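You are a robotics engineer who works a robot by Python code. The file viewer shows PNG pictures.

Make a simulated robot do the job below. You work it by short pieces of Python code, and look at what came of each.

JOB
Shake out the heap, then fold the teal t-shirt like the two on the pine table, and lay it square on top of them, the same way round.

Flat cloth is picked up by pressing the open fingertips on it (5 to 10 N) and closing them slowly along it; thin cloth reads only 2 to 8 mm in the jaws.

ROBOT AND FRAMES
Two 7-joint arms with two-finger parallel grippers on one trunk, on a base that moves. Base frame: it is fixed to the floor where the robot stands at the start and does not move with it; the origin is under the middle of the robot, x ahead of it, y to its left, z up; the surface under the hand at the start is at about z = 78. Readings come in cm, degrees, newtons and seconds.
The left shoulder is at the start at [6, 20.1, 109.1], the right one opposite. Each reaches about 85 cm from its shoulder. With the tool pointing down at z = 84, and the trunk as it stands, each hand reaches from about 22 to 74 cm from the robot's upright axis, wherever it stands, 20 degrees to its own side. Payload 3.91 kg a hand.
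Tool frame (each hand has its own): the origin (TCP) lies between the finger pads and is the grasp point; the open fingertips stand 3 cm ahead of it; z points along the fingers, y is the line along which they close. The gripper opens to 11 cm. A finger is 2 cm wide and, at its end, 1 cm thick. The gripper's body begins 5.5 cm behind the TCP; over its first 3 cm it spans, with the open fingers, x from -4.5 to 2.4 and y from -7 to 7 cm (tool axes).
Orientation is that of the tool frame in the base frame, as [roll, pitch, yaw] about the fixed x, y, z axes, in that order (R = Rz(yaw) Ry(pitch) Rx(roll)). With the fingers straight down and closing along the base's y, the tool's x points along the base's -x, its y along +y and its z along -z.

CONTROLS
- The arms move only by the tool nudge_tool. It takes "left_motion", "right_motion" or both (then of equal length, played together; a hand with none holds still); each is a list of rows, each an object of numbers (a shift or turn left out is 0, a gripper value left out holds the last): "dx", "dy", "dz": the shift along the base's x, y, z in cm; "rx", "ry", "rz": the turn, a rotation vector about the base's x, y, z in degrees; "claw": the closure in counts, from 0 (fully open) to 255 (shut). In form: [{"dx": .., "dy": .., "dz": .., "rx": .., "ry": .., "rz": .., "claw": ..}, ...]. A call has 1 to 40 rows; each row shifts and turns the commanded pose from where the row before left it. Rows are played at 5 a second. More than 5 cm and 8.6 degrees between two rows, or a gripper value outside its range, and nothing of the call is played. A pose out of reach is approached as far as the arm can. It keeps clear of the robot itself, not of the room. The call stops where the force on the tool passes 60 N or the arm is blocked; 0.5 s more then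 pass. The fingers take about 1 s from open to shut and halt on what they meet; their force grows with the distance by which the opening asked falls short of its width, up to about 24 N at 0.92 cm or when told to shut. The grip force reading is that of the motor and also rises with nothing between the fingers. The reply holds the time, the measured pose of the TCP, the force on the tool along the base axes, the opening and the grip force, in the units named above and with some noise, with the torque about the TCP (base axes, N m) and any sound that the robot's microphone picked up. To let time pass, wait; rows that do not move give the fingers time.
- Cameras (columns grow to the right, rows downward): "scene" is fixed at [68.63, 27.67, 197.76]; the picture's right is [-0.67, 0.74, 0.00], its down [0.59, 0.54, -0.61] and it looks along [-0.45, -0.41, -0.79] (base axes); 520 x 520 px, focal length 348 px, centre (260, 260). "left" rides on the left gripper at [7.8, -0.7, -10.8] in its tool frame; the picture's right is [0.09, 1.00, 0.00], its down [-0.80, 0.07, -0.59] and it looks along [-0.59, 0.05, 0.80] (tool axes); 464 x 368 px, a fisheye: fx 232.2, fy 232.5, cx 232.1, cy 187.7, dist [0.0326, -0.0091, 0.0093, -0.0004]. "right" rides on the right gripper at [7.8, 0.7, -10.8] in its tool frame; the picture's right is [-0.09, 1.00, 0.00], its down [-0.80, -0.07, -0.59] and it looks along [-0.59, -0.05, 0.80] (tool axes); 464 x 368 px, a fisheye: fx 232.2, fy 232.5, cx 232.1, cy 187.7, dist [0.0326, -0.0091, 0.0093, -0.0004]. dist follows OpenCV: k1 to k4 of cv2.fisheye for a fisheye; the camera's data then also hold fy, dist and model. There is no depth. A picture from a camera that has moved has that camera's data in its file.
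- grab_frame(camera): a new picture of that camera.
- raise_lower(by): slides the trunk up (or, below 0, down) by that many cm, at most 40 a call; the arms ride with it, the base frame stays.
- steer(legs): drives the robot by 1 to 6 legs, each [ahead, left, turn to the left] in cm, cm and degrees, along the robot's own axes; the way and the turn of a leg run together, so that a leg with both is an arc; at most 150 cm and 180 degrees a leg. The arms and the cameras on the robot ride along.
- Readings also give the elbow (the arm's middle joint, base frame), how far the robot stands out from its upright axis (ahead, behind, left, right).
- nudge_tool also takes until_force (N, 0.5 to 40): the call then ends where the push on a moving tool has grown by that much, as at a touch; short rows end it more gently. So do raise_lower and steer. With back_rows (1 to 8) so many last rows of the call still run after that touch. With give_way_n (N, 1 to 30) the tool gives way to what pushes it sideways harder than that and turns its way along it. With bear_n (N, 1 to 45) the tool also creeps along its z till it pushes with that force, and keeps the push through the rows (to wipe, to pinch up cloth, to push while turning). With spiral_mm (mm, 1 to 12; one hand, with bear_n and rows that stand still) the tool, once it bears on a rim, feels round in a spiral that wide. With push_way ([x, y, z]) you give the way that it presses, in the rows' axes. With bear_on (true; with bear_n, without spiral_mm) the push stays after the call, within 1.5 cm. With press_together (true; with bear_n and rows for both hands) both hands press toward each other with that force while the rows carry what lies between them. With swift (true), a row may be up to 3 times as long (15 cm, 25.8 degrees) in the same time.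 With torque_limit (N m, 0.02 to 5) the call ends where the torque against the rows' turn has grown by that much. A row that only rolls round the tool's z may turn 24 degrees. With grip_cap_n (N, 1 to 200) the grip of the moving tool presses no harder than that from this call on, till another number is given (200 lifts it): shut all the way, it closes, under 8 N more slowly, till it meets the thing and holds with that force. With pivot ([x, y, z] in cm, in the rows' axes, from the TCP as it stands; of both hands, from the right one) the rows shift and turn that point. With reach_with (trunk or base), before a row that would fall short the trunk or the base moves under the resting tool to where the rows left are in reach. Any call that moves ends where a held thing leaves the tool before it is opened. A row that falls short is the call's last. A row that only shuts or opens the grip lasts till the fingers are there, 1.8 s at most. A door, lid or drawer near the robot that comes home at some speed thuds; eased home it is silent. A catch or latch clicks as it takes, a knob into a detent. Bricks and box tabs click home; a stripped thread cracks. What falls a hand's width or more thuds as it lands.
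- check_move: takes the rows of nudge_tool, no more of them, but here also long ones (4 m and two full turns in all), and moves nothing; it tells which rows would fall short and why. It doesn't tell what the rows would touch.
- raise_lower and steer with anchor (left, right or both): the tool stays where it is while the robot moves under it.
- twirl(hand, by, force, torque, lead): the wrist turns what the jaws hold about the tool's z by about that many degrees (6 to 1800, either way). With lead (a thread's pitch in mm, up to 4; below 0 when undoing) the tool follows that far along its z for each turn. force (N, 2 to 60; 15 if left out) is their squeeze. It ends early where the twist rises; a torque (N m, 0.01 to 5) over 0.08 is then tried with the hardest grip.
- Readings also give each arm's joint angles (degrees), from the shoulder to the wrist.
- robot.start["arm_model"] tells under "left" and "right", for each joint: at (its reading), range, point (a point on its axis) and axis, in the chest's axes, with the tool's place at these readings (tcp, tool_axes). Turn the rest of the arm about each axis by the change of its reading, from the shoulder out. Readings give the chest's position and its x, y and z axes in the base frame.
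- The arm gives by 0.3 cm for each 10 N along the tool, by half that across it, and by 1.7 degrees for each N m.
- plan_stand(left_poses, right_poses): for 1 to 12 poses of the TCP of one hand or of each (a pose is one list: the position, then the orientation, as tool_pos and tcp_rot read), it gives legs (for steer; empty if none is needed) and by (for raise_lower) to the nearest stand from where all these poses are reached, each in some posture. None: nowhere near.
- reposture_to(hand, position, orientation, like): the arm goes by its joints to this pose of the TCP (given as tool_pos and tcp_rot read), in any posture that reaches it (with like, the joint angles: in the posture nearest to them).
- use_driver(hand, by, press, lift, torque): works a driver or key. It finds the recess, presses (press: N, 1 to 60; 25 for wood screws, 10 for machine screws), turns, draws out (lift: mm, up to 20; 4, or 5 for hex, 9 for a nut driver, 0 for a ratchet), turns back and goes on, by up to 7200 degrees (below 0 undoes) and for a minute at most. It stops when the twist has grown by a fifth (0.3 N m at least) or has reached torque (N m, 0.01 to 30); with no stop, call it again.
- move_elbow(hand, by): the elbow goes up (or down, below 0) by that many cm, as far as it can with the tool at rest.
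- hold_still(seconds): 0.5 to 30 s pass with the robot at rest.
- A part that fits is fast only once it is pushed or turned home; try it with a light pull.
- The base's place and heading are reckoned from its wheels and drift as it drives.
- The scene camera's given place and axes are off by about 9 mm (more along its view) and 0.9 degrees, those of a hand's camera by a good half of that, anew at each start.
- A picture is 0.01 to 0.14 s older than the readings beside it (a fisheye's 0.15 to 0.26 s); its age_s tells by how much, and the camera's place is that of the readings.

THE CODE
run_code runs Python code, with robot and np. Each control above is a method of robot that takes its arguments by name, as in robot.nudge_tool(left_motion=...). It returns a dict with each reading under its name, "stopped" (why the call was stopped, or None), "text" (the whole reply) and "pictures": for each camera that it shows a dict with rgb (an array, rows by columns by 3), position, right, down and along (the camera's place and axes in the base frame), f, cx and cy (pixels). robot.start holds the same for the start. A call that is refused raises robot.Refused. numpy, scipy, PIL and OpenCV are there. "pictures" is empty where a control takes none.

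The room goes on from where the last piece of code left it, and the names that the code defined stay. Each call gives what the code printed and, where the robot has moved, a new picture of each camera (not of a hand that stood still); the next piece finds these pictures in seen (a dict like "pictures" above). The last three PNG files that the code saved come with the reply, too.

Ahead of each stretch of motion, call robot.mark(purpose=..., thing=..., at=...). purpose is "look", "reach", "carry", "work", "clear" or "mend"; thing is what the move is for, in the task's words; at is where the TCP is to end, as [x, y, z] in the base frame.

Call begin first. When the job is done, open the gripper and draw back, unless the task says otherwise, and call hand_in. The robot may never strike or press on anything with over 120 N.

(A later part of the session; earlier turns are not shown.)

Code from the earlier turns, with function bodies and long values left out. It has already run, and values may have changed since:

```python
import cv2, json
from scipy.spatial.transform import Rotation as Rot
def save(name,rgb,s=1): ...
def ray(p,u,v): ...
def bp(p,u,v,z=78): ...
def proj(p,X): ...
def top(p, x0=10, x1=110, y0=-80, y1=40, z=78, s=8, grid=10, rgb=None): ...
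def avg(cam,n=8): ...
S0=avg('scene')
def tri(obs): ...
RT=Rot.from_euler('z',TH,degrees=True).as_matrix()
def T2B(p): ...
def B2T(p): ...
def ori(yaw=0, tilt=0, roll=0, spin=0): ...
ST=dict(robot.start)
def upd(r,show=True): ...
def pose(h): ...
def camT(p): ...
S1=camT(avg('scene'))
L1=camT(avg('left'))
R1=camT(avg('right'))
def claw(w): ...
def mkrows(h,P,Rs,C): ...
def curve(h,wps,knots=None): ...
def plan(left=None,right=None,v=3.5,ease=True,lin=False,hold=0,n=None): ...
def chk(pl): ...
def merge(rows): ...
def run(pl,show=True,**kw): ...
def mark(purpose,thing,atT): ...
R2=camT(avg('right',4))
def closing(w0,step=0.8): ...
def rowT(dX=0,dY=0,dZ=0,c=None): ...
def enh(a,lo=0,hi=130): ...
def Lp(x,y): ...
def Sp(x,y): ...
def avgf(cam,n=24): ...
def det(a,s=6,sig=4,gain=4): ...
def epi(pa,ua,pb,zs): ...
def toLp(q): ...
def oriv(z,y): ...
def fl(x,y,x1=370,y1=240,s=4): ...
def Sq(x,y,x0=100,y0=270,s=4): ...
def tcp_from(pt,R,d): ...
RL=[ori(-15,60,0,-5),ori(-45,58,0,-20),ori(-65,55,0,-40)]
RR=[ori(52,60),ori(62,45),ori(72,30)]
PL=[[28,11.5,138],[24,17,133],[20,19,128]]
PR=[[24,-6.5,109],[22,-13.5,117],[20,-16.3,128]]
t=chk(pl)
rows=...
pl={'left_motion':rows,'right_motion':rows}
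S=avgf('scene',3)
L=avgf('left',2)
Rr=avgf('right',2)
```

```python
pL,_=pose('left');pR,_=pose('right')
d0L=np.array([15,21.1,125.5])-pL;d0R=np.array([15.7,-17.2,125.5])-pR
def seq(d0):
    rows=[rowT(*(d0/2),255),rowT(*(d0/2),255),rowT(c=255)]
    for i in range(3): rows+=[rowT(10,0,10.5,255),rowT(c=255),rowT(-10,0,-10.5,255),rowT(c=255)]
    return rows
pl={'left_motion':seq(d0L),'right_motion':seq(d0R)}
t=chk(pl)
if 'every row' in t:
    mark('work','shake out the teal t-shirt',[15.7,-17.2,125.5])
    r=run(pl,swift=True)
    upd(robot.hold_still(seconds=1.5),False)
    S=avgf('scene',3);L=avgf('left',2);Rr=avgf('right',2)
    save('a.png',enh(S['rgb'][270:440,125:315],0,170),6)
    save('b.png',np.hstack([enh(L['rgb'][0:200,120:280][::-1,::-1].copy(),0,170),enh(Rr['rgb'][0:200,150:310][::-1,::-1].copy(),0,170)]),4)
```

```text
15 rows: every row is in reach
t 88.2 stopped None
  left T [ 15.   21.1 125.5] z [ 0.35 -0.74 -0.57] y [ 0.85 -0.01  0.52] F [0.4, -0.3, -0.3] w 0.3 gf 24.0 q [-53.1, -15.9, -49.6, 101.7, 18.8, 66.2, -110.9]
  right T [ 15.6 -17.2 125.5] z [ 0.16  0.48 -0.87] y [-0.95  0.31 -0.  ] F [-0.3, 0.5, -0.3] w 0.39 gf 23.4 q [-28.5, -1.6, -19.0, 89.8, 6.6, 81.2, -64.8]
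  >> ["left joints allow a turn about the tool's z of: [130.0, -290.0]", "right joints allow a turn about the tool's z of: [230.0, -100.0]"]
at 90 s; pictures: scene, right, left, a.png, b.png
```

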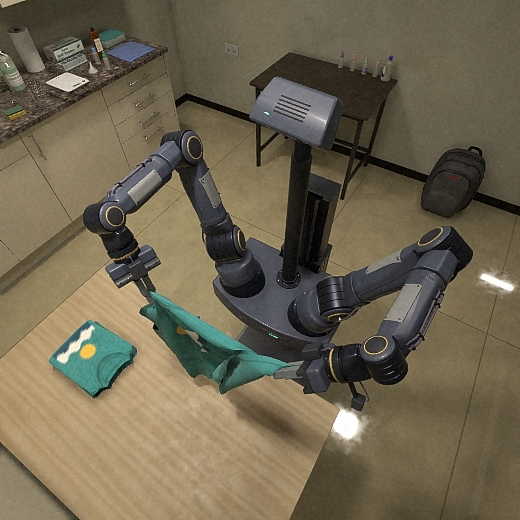

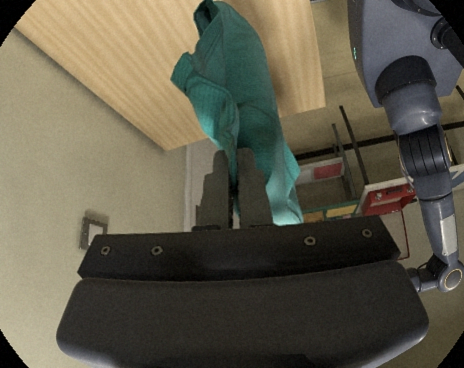

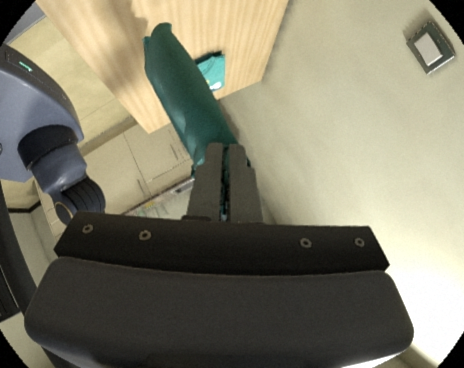

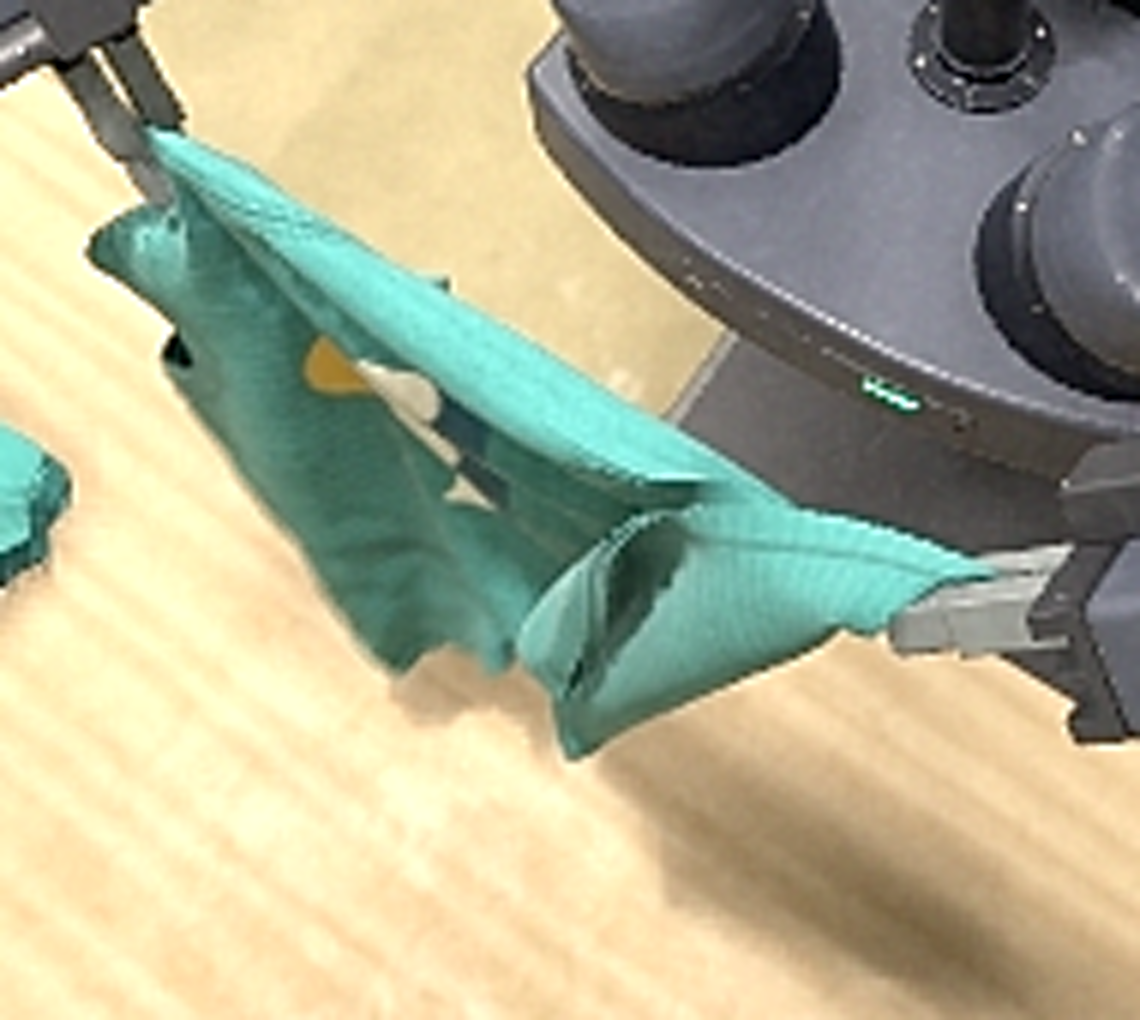

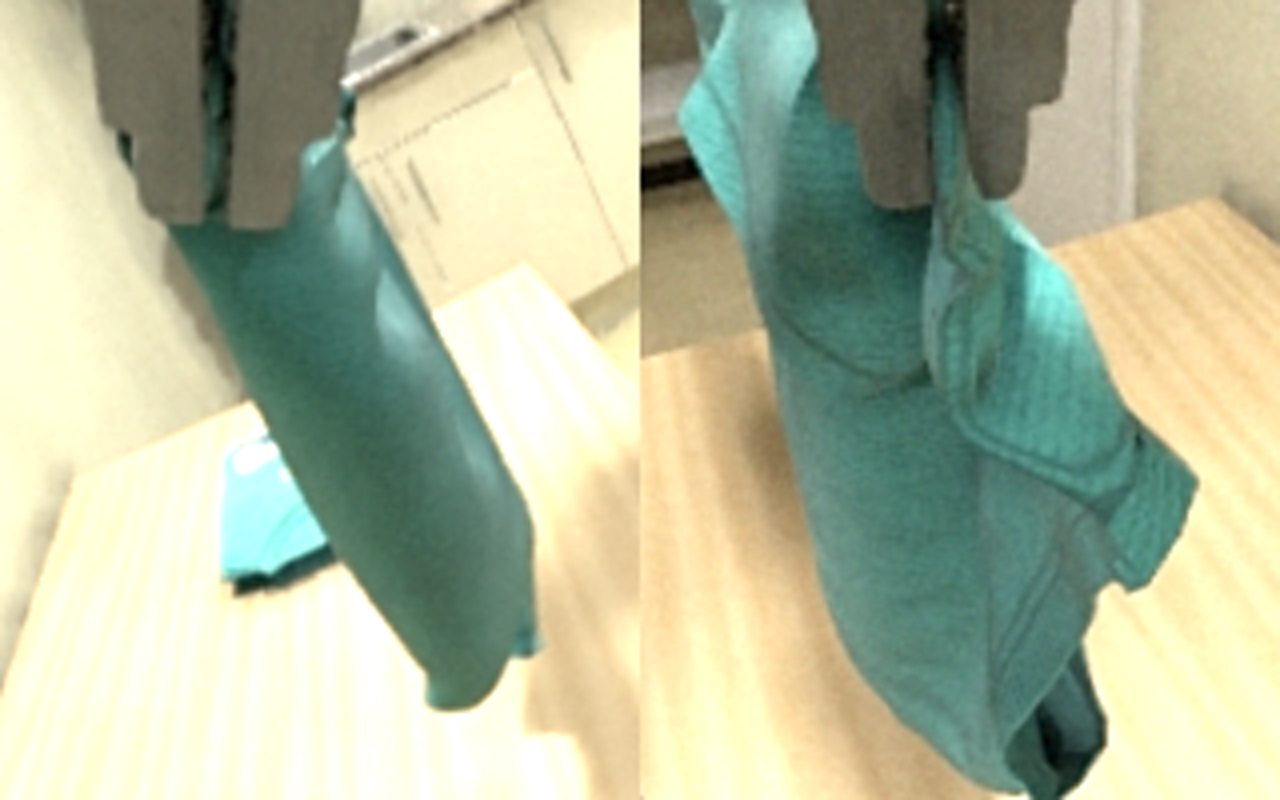

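```python
pL,RL_=pose('left')
wps=[(pL,ori(-65,55,0,s)) for s in (30,100,175)]
print(wps[1][1].round(2),wps[2][1].round(2))
N=11;Rs=[ori(-65,55,0,-40+215*(i+1)/N) for i in range(N)]
ax=RT@RL_[:,2]
sgn=np.sign(Rot.from_matrix(Rs[0]@RL_.T).as_rotvec()@RL_[:,2])
rows=[dict(rx=float(ax[0]*sgn*215/N),ry=float(ax[1]*sgn*215/N),rz=float(ax[2]*sgn*215/N),claw=255) for i in range(N)]+[dict(claw=255)]*4
pl={'left_motion':rows}
t=chk(pl)
if 'every row' in t:
    mark('work','shake out the teal t-shirt',pL)
    r=run(pl)
    S=avgf('scene',3);L=avgf('left',2);Rr=avgf('right',2)
    save('a.png',enh(S['rgb'][270:440,125:315],0,170),6)
```

```text
[[-0.85 -0.4   0.35]
 [-0.51  0.44 -0.74]
 [ 0.14 -0.81 -0.57]] [[ 0.16 -0.92  0.35]
 [-0.55 -0.38 -0.74]
 [ 0.82 -0.07 -0.57]]
15 rows: every row is in reach
t 94.1 stopped None
  left T [ 15.   21.1 125.5] z [ 0.35 -0.74 -0.57] y [-0.92 -0.38 -0.07] F [0.4, -0.2, -0.3] w 0.31 gf 24.0 q [-17.1, -9.9, -23.3, 101.8, 30.5, 70.6, 93.5]
  right T [ 15.6 -17.2 125.5] z [ 0.16  0.48 -0.87] y [-0.95  0.31 -0.  ] F [-0.4, 0.5, -0.2] w 0.39 gf 24.1 q [-28.5, -1.5, -19.1, 89.7, 6.6, 81.3, -64.8]
  >> ["left joints allow a turn about the tool's z of: [340.0, -80.0]"]
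at 94 s; pictures: scene, left, a.png
```

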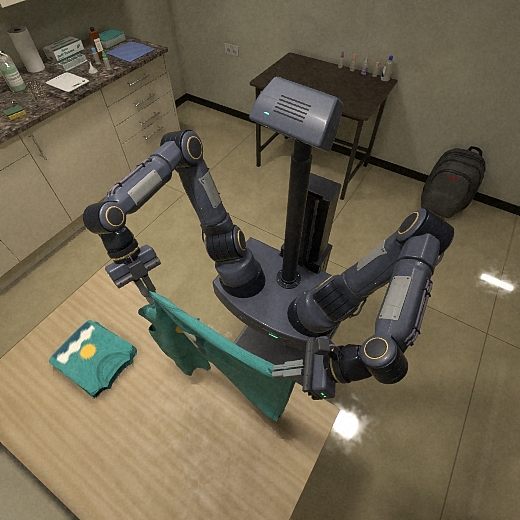

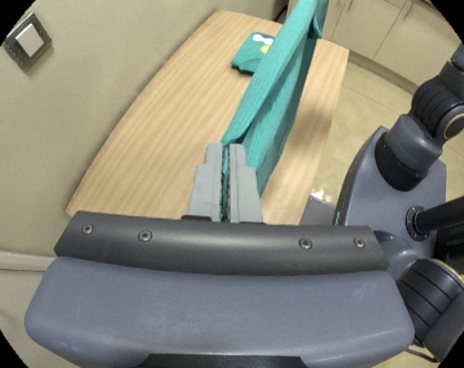

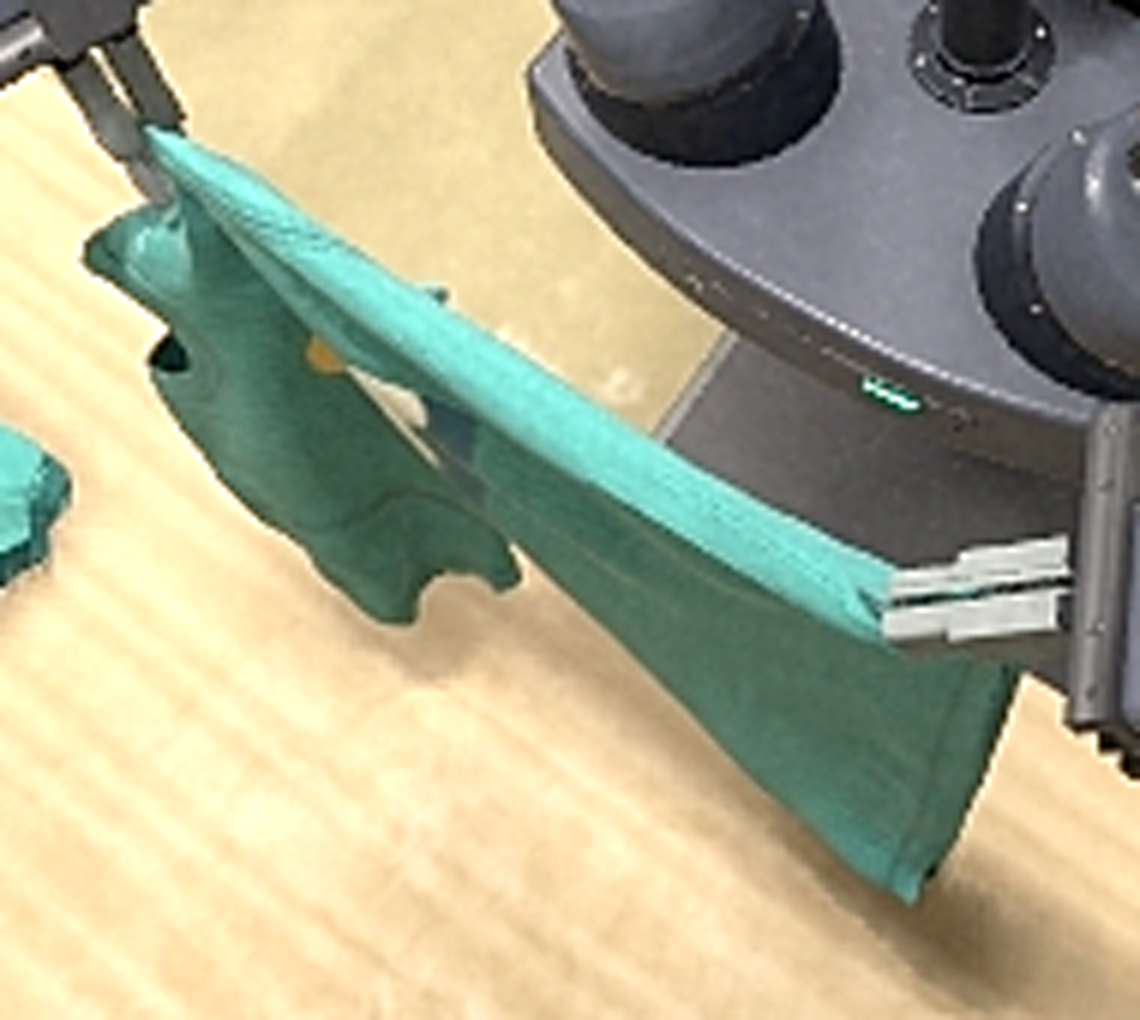

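```python
upd(robot.hold_still(seconds=1.5),False)
S=avgf('scene',8);L=avgf('left',4);Rr=avgf('right',6)
save('a.png',enh(S['rgb'][270:440,125:315],0,170),6)
save('b.png',enh(Rr['rgb'][0:240,100:370][::-1,::-1].copy(),0,190),4)
save('c.png',L['rgb'][0:220,180:360],5)
```

```text
at 97 s; pictures: scene, a.png, b.png, c.png
```

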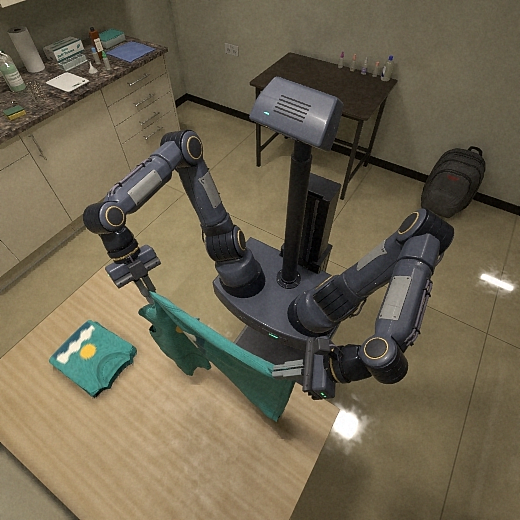

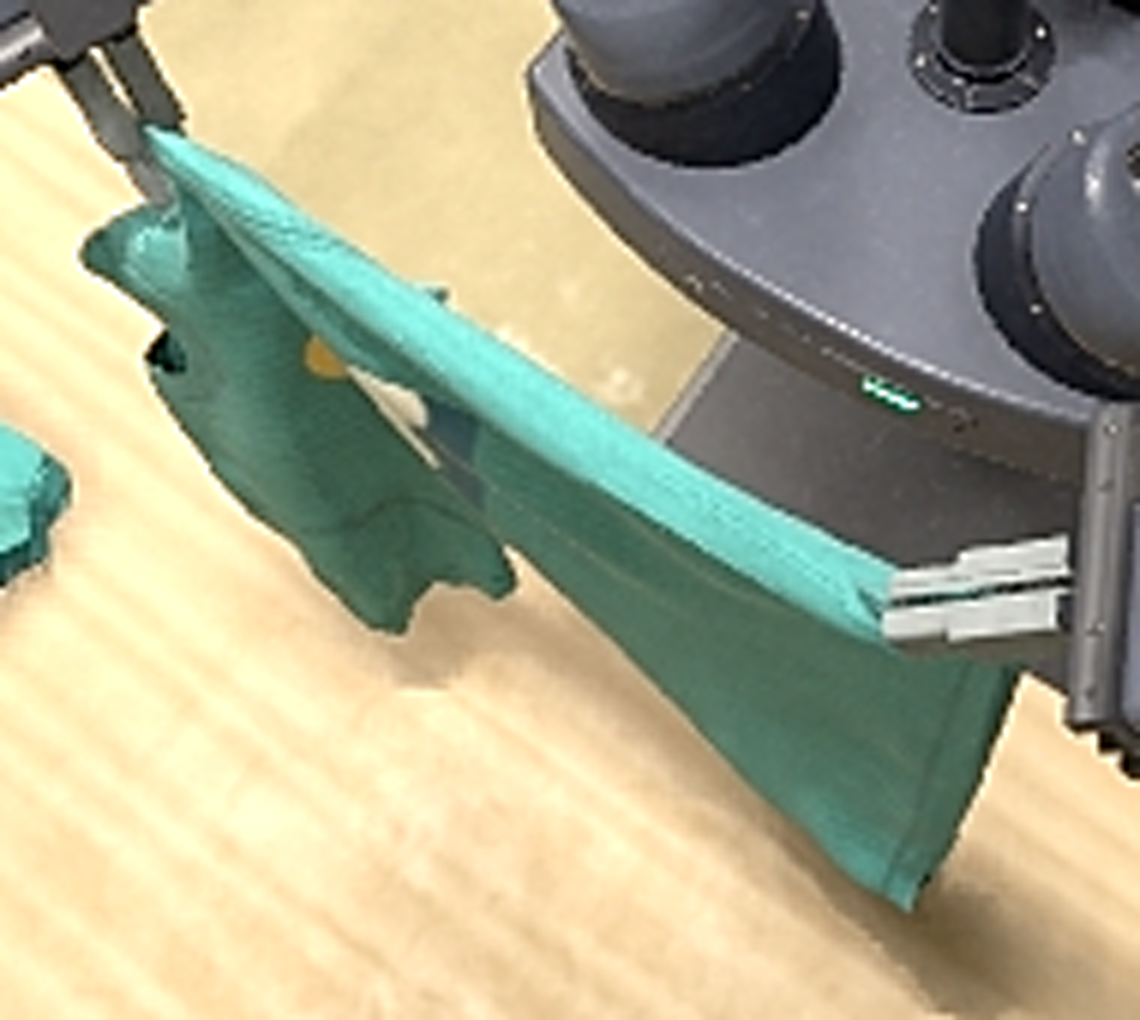

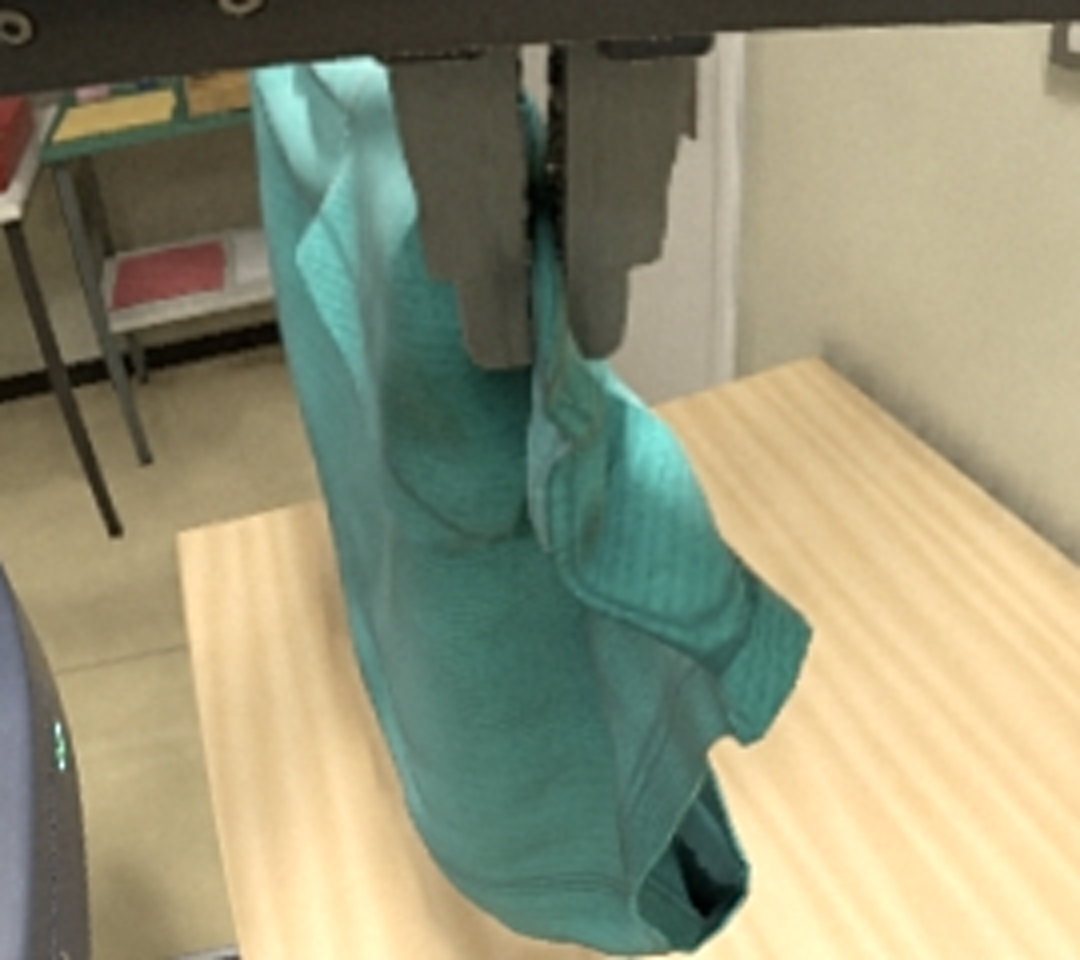

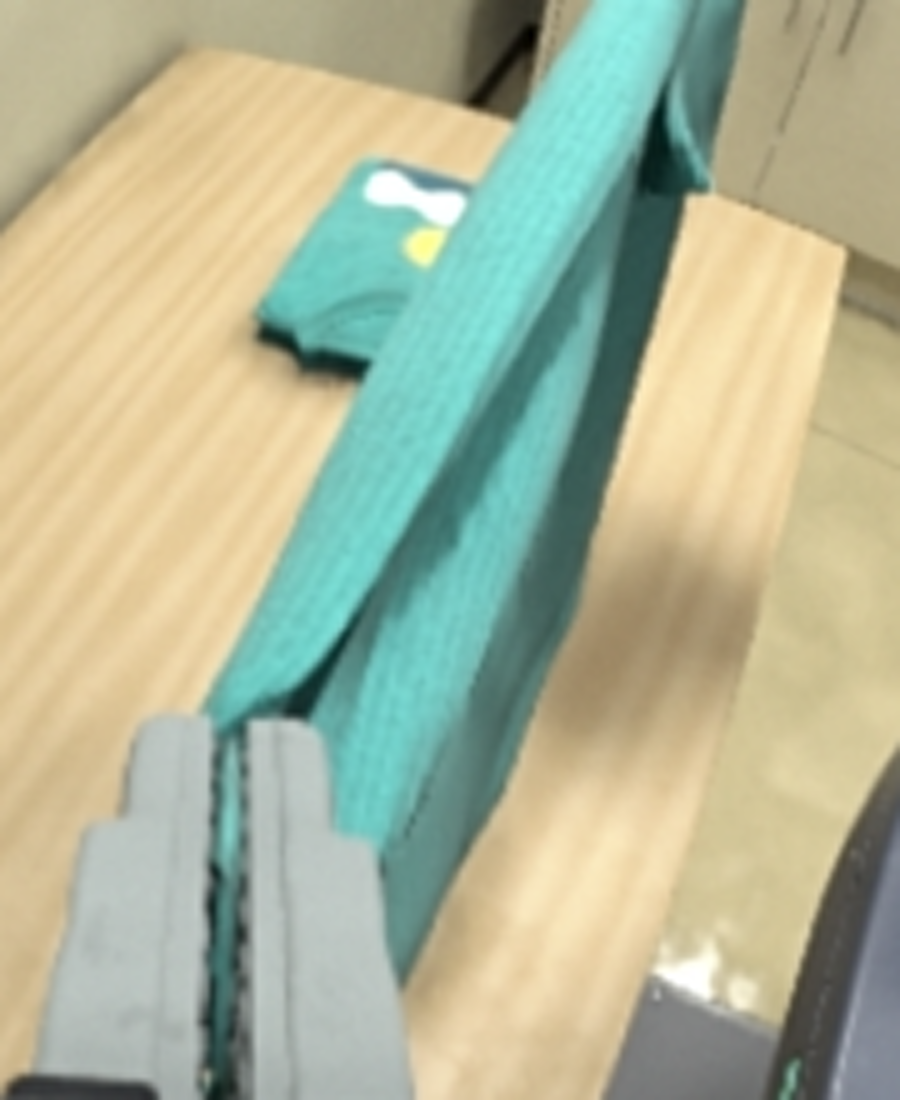

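```python
prof=[(6,-3,124),(2.5,-4,120.5),(8,-3.5,116),(16,-2.5,110.5),(25,-1.5,103),(35,-.3,94.5),(45,.7,86),(52,1,80.6)]
Lw=[];Rw=[]
for i,(X,dY,z) in enumerate(prof):
    f=max(0,(X-8)/44) if i>1 else 0
    Ra=ori(-68+22*f,52-2*f,0,182+14*f)
    Rb=ori(78+4*f,[18,10][i] if i<2 else 4,-25*f)
    Lw.append((tcp_from([X,18.9+dY,z],Ra,3),Ra));Rw.append((tcp_from([X,-16.3+dY,z+.4*f],Rb,2),Rb))
pl=plan(left=Lw,right=Rw,v=2.6)
t=chk(pl)
print(Lw[-1],Rw[-1])
```

```text
33 rows: every row is in reach
(array([50.40358245, 21.55313877, 82.52836283]), array([[ 0.62749737, -0.56839681,  0.53213918],
       [-0.25299699, -0.79519843, -0.55104626],
       [ 0.73636918,  0.21115046, -0.64278761]])) (array([ 51.14539198, -15.30757696,  82.80820013]), array([[-0.13883408, -0.89338479,  0.42730401],
       [-0.98785583,  0.15532712,  0.00378848],
       [-0.06975647, -0.42158878, -0.90410007]]))
at 97 s; pictures: scene
```

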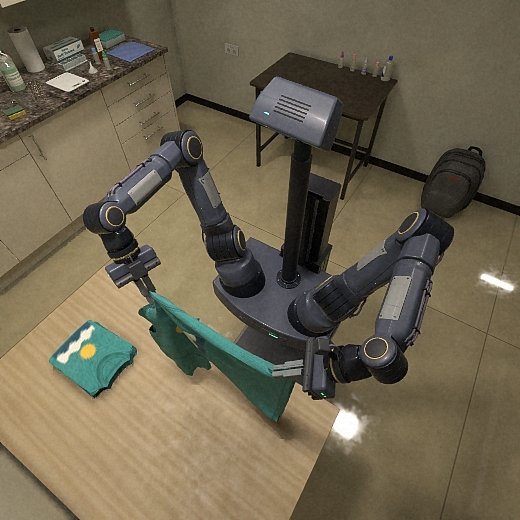

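```python
mark('work','lay the teal t-shirt flat, face down',Rw[-1][0])
r=run(pl)
S=avgf('scene',6)
save('a.png',top(S,-5,70,-60,40,z=78.5,s=11,grid=10))
```

```text
t 103.9 stopped None
  left T [50.4 21.5 82.5] z [ 0.53 -0.55 -0.64] y [-0.57 -0.79  0.22] F [0.1, -0.2, -0.1] w 0.3 gf 24.5 q [5.1, 78.0, -27.9, 46.9, 75.8, 47.7, 89.0]
  right T [ 51.1 -15.3  82.8] z [ 0.43  0.   -0.9 ] y [-0.89  0.15 -0.42] F [-0.4, -0.4, 0.4] w 0.39 gf 24.0 q [-5.3, 77.6, -11.5, 43.7, -15.9, 35.1, -69.5]
  >> ["left joints allow a turn about the tool's z of: [270.0, -80.0]", "right joints allow a turn about the tool's z of: [270.0, -110.0]"]
at 104 s; pictures: scene, right, left, a.png
```

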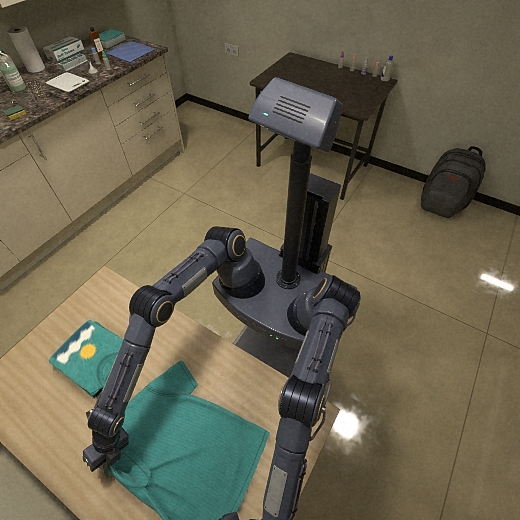

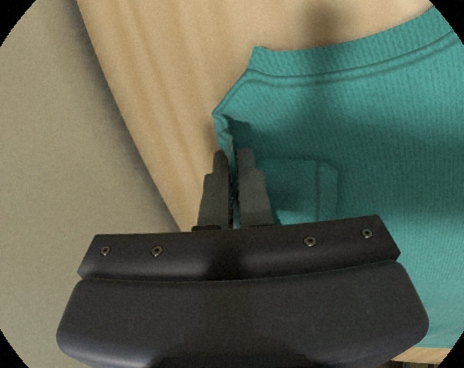

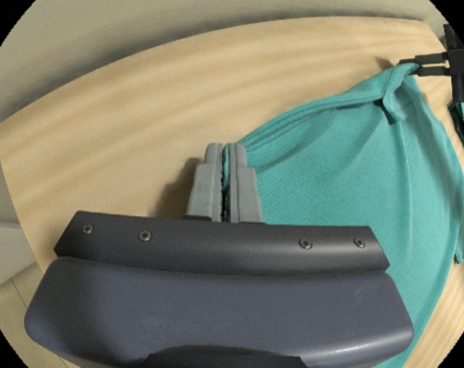

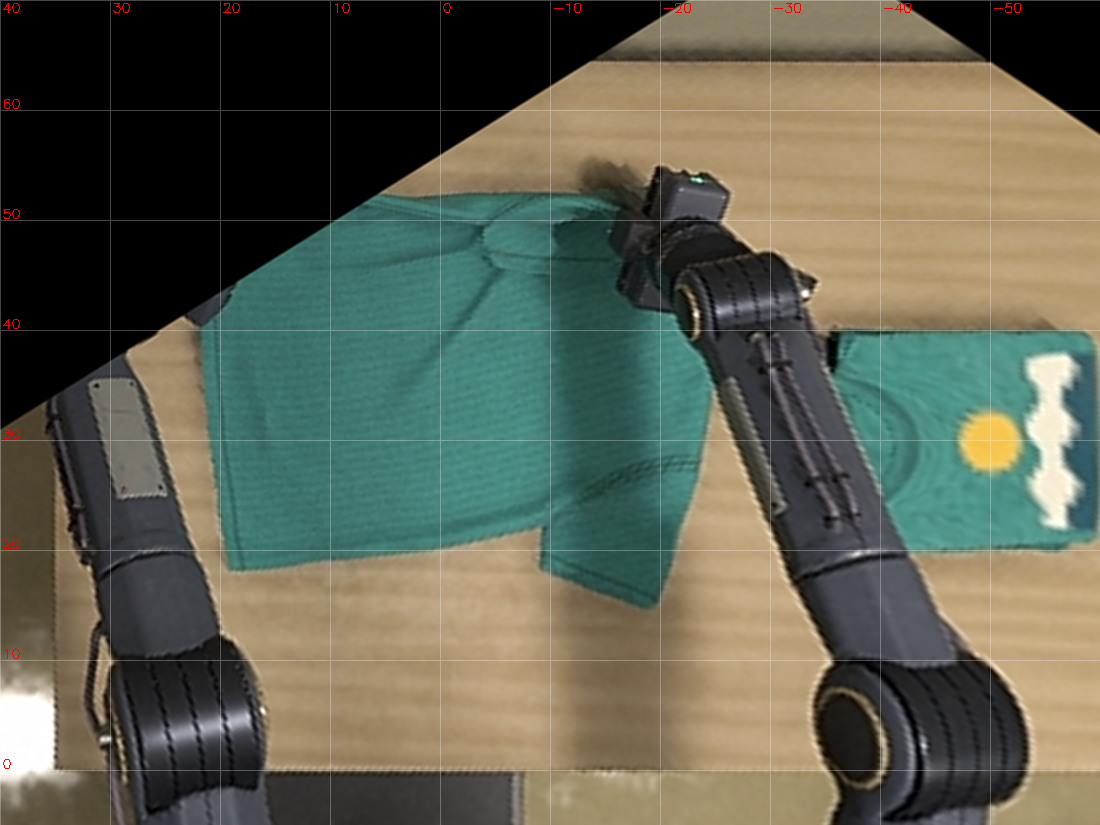

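```python
L=avgf('left',8);Rr=avgf('right',8);S=avgf('scene',10)
save('a.png',top(Rr,10,65,-32,28,z=79,s=16,grid=5))
save('b.png',top(L,10,65,-32,28,z=79,s=16,grid=5))
save('c.png',top(S,10,65,-32,28,z=78.5,s=16,grid=5,rgb=enh(S['rgb'],20,170)))
```

```text
at 104 s; pictures: a.png, b.png, c.png
```

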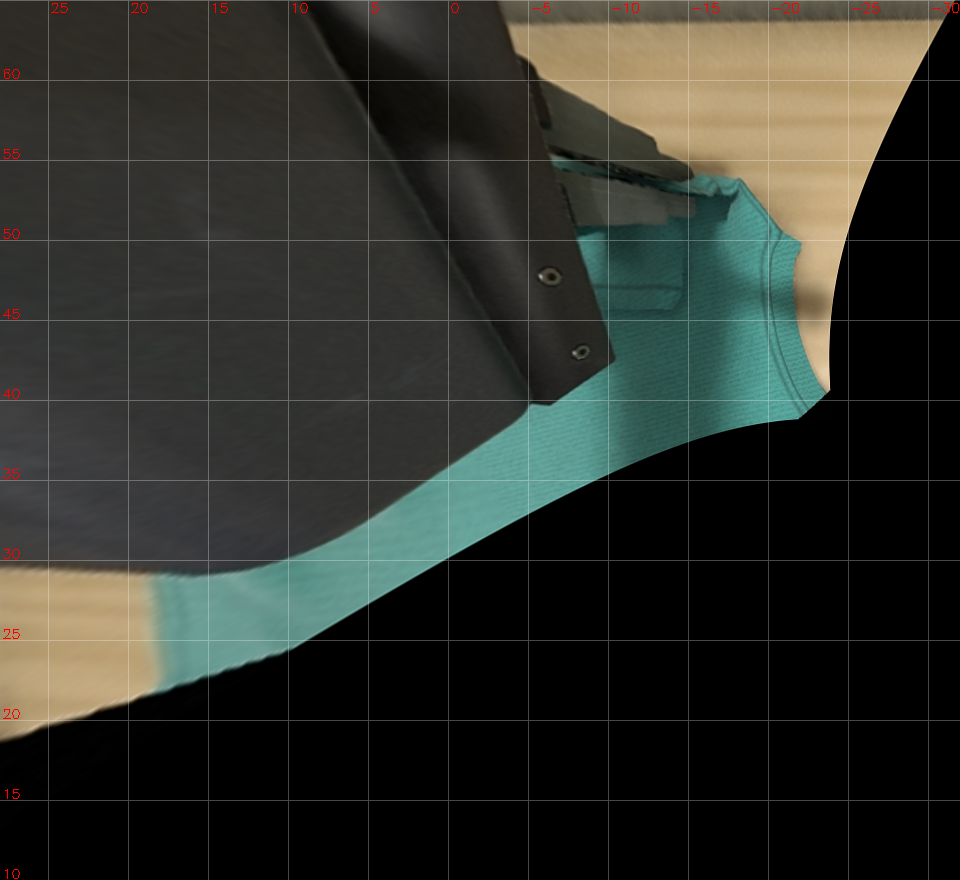

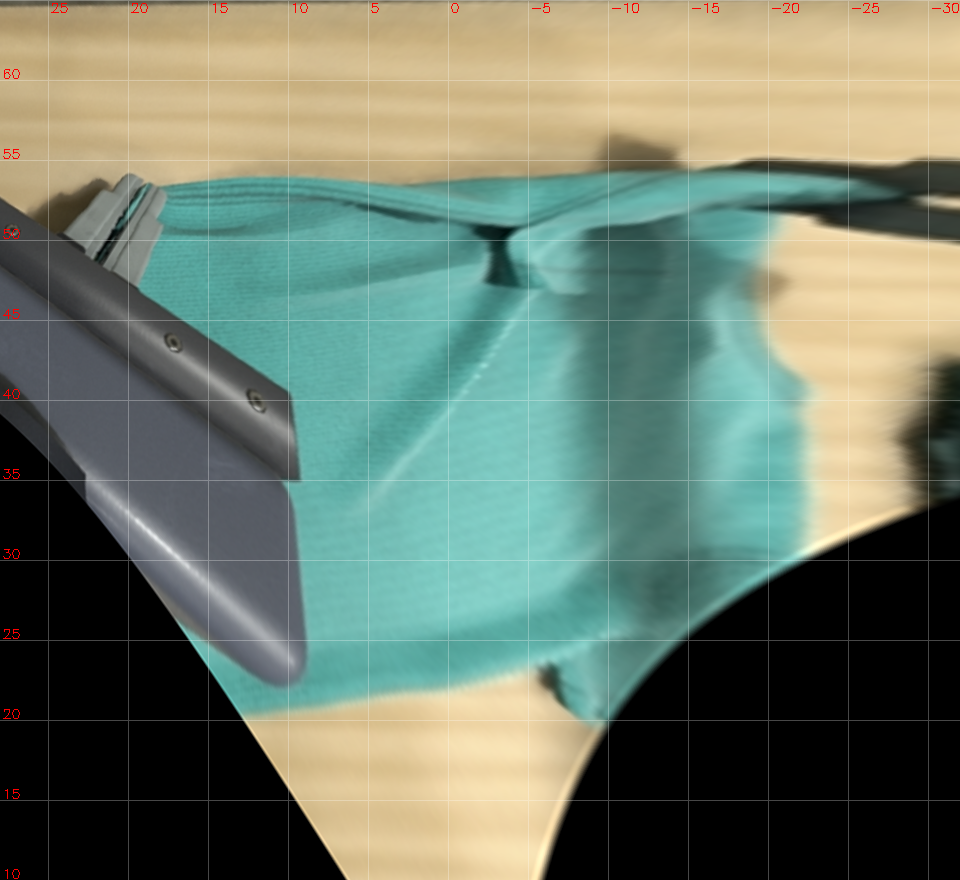

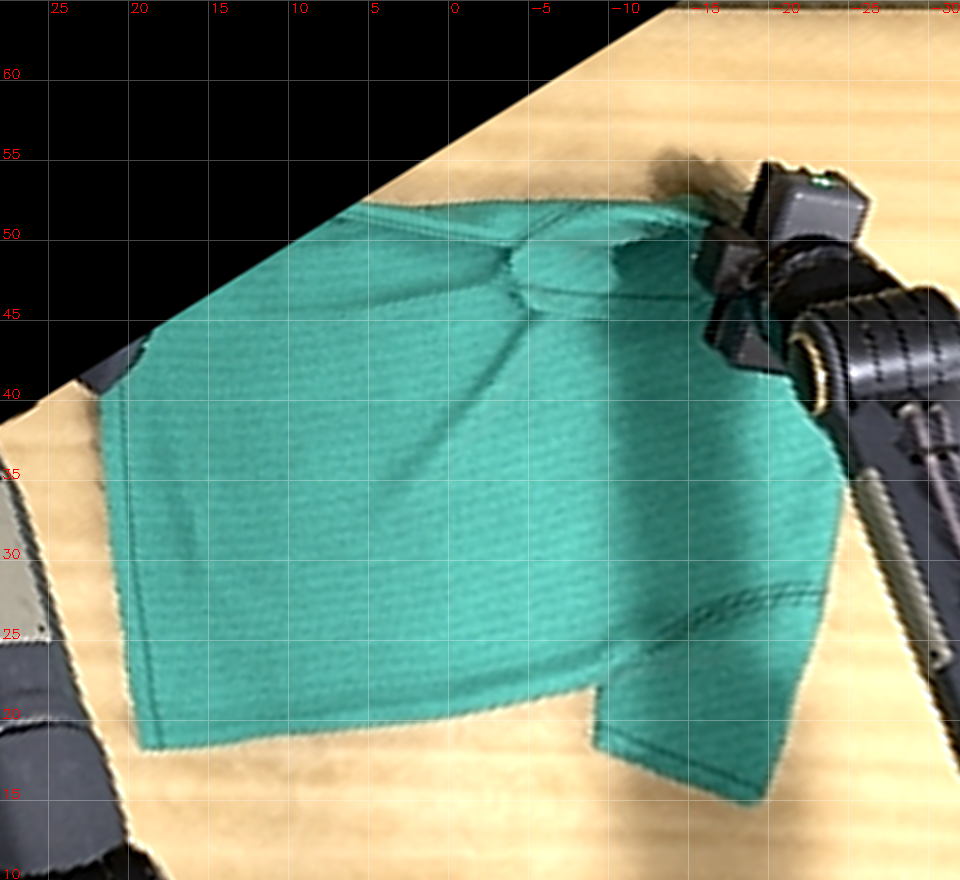

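```python
save('a.png',np.hstack([top(p,15,45,-62,-30,z=82,s=13,grid=5) for p in (S1,R1,R2)]))
def edge_pts(p,z,axis,vals,rng):
    # table edge: wood / not wood along lines
    out=[]
    for v in vals:
        t=np.arange(rng[0],rng[1],.1)
        X=np.stack([t,np.full_like(t,v),np.full_like(t,z)],1) if axis==0 else np.stack([np.full_like(t,v),t,np.full_like(t,z)],1)
        uv=proj(p,X).astype(np.float32)
        if uv.min()<1 or uv[:,0].max()>p['rgb'].shape[1]-2 or uv[:,1].max()>p['rgb'].shape[0]-2: out.append(None);continue
        c=cv2.remap(p['rgb'].astype(np.float32),uv[:,0][None],uv[:,1][None],cv2.INTER_LINEAR)[0]
        g=np.abs(np.gradient(cv2.GaussianBlur((c[:,0]*1.0-c[:,1]*.7)[None],(0,0),2)[0]))
        out.append(round(float(t[np.argmax(g)]),1))
    return out
for z in (78,78.5):
  print('z',z)
  for n,p in(('S1',S1),('R1',R1),('L1',L1),('L',L),('Rr',Rr)):
    print(n,'near',edge_pts(p,z,0,[25,-25,-45,-60],(-3,3)),'far',edge_pts(p,z,0,[20,0,-20,-40],(61,69)),'left',edge_pts(p,z,1,[10,25,40],(32,38)),'right',edge_pts(p,z,1,[10,30],(-78,-71)))
save('b.png',enh(S['rgb'][290:380,200:330],0,150),8)
```

```text
z 78
S1 near [-0.3, -0.4, -2.1, 2.1] far [None, None, None, 64.5] left [34.9, 35.0, None] right [-74.7, -74.6]
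R1 near [None, None, 0.9, 1.0] far [67.5, 67.4, 67.5, 65.4] left [None, None, 35.0] right [-73.7, -73.6]
L1 near [None, None, None, None] far [61.7, 68.5, 63.9, 65.4] left [34.6, 34.2, 34.7] right [None, None]
L near [None, None, None, None] far [65.6, 65.8, 66.0, 66.2] left [None, None, None] right [None, None]
Rr near [None, None, None, None] far [66.7, 61.9, 65.1, None] left [None, 34.1, 36.9] right [None, None]
z 78.5
S1 near [-0.1, -0.1, -1.8, 2.3] far [None, None, None, 64.4] left [35.0, 34.9, None] right [-74.3, -74.2]
R1 near [None, None, 1.0, 1.0] far [68.6, 65.9, 66.7, 63.9] left [None, None, 34.4] right [None, -73.0]
L1 near [None, None, None, None] far [62.7, 66.2, 64.1, 64.7] left [34.4, 34.1, 34.5] right [None, None]
L near [None, None, None, None] far [65.1, None, 65.5, 65.8] left [None, None, None] right [None, None]
Rr near [None, None, None, None] far [63.6, 68.4, 64.3, None] left [None, None, 36.7] right [None, None]
at 104 s; pictures: a.png, b.png
```

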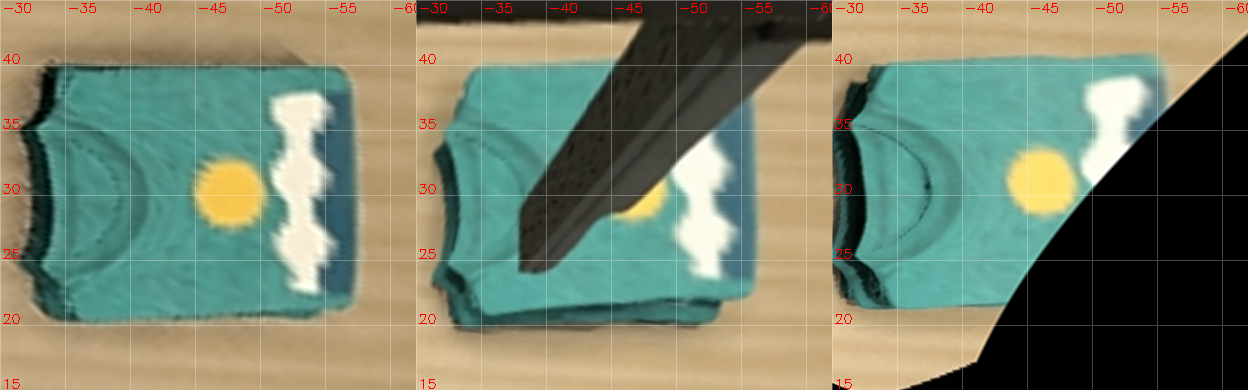

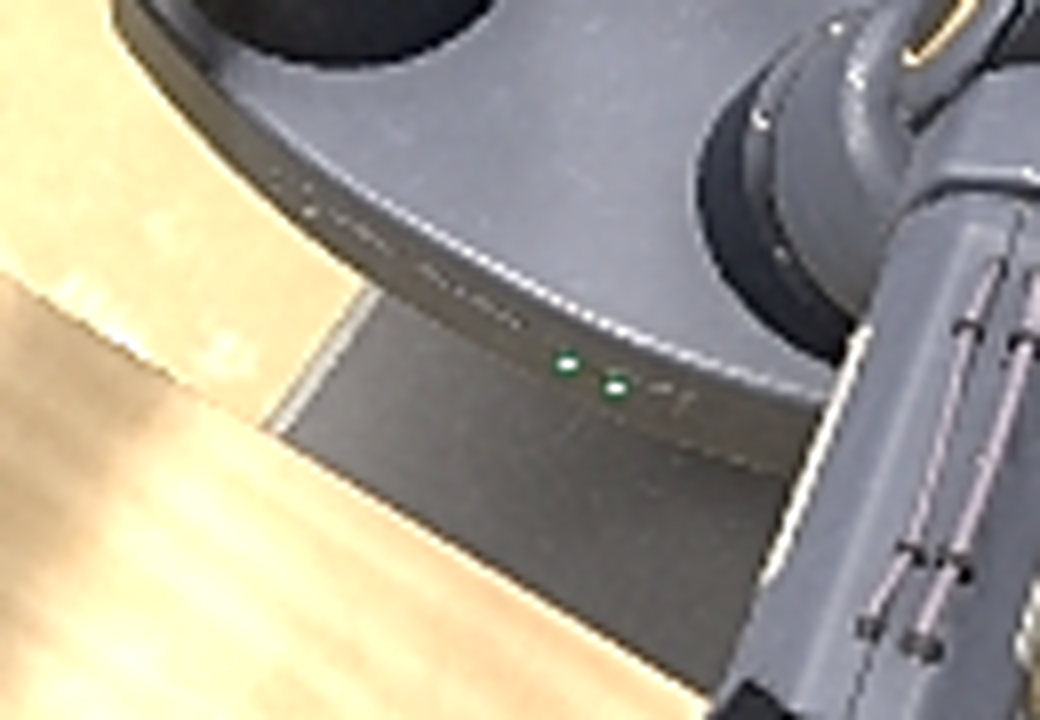

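```python
def inrobot(p,x,y,hd):
    R=Rot.from_euler('z',hd,degrees=True).as_matrix();q=dict(p);q['position']=R.T@(np.array(p['position'])-[x,y,0])
    for k in('right','down','along'):q[k]=R.T@np.array(p[k])
    return q
def led(p,box):
    a=p['rgb'][box[1]:box[3],box[0]:box[2]].astype(float);w=np.clip(a[...,1]-a[...,0]-20,0,None);yy,xx=np.indices(w.shape)
    return (box[0]+(w*xx).sum()/w.sum(),box[1]+(w*yy).sum()/w.sum())
a=led(S0,(300,322,325,340));b=led(S1,(262,328,286,345));print(a,b)
A=inrobot(S0,.17,-.02,0);B=inrobot(S0,11.75,-11.73,10.4)
print(tri([(A,*a),(B,*b)]))
print('corner top',tri([(A,260.3,270.5),(B,213.5,281.5)]))
print(ST['robot x, y, heading'],B2T(ST['chest position']))
c0=cv2.resize(S0['rgb'][255:345,245:335],None,fx=7,fy=7,interpolation=cv2.INTER_CUBIC);c1=cv2.resize(S1['rgb'][265:355,200:290],None,fx=7,fy=7,interpolation=cv2.INTER_CUBIC)
save('a.png',enh(np.hstack([c0,c1]),0,160))
```

```text
(np.float64(311.8710359408034), np.float64(330.4989429175476)) (np.float64(271.26359832635984), np.float64(334.9037656903766))
(array([19.4,  5.7, 93.5]), [0.23, 0.23])
corner top (array([  7.7, -27.6,  83.5]), [0.08, 0.08])
[11.89, -11.91, 10.6] [-23.37109189   0.72585575 109.03      ]
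at 104 s; pictures: a.png
```

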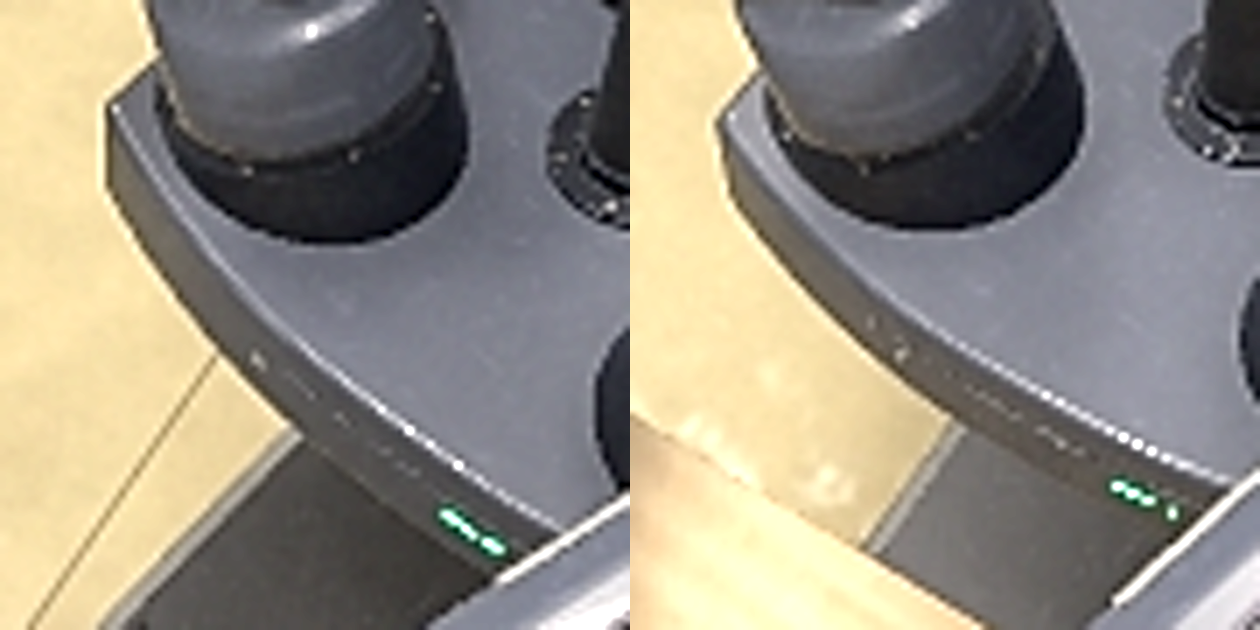

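```python
Ra1=ori(-55,50,0,185);Ra2=ori(-62,50,0,170)
Rb1=ori(90,3,-12);Rb2=ori(97,0,4)
Lw=[(tcp_from([48.5,19.7,83.6],Ra1,3),Ra1),(tcp_from([42.5,19.1,84.5],Ra2,3),Ra2)]
Rw=[(tcp_from([49,-15.8,86.3],Rb1,2),Rb1),(tcp_from([42.3,-16.5,87.6],Rb2,2),Rb2)]
pl=plan(left=Lw,right=Rw,v=1.8)
t=chk(pl)
if 'every row' in t:
    mark('work','fold the far side of the teal t-shirt in',[45.9,-16.7,83])
    r=run(pl)
    S=avgf('scene',4);L=avgf('left',4);Rr=avgf('right',4)
    save('a.png',top(S,10,65,-32,28,z=78.5,s=16,grid=5,rgb=enh(S['rgb'],20,170)))
    save('b.png',L['rgb'][0:240,200:464],4)
```

```text
14 rows: every row is in reach
t 107.6 stopped None
  left T [41.5 21.2 86.4] z [ 0.36 -0.68 -0.64] y [-0.92 -0.36 -0.13] F [0.2, 0.0, -0.1] w 0.3 gf 23.6 q [4.5, 64.7, -25.6, 67.0, 69.3, 57.1, 46.3]
  right T [ 42.5 -16.5  89.7] z [-0.07 -0.   -1.  ] y [-0.99 -0.12  0.07] F [-0.1, 0.1, -0.2] w 0.38 gf 24.2 q [-4.8, 71.2, -5.4, 38.9, -15.4, 75.4, -88.7]
  >> ["left joints allow a turn about the tool's z of: [280.0, -120.0]", "right joints allow a turn about the tool's z of: [280.0, -90.0]"]
at 108 s; pictures: scene, right, left, a.png, b.png
```

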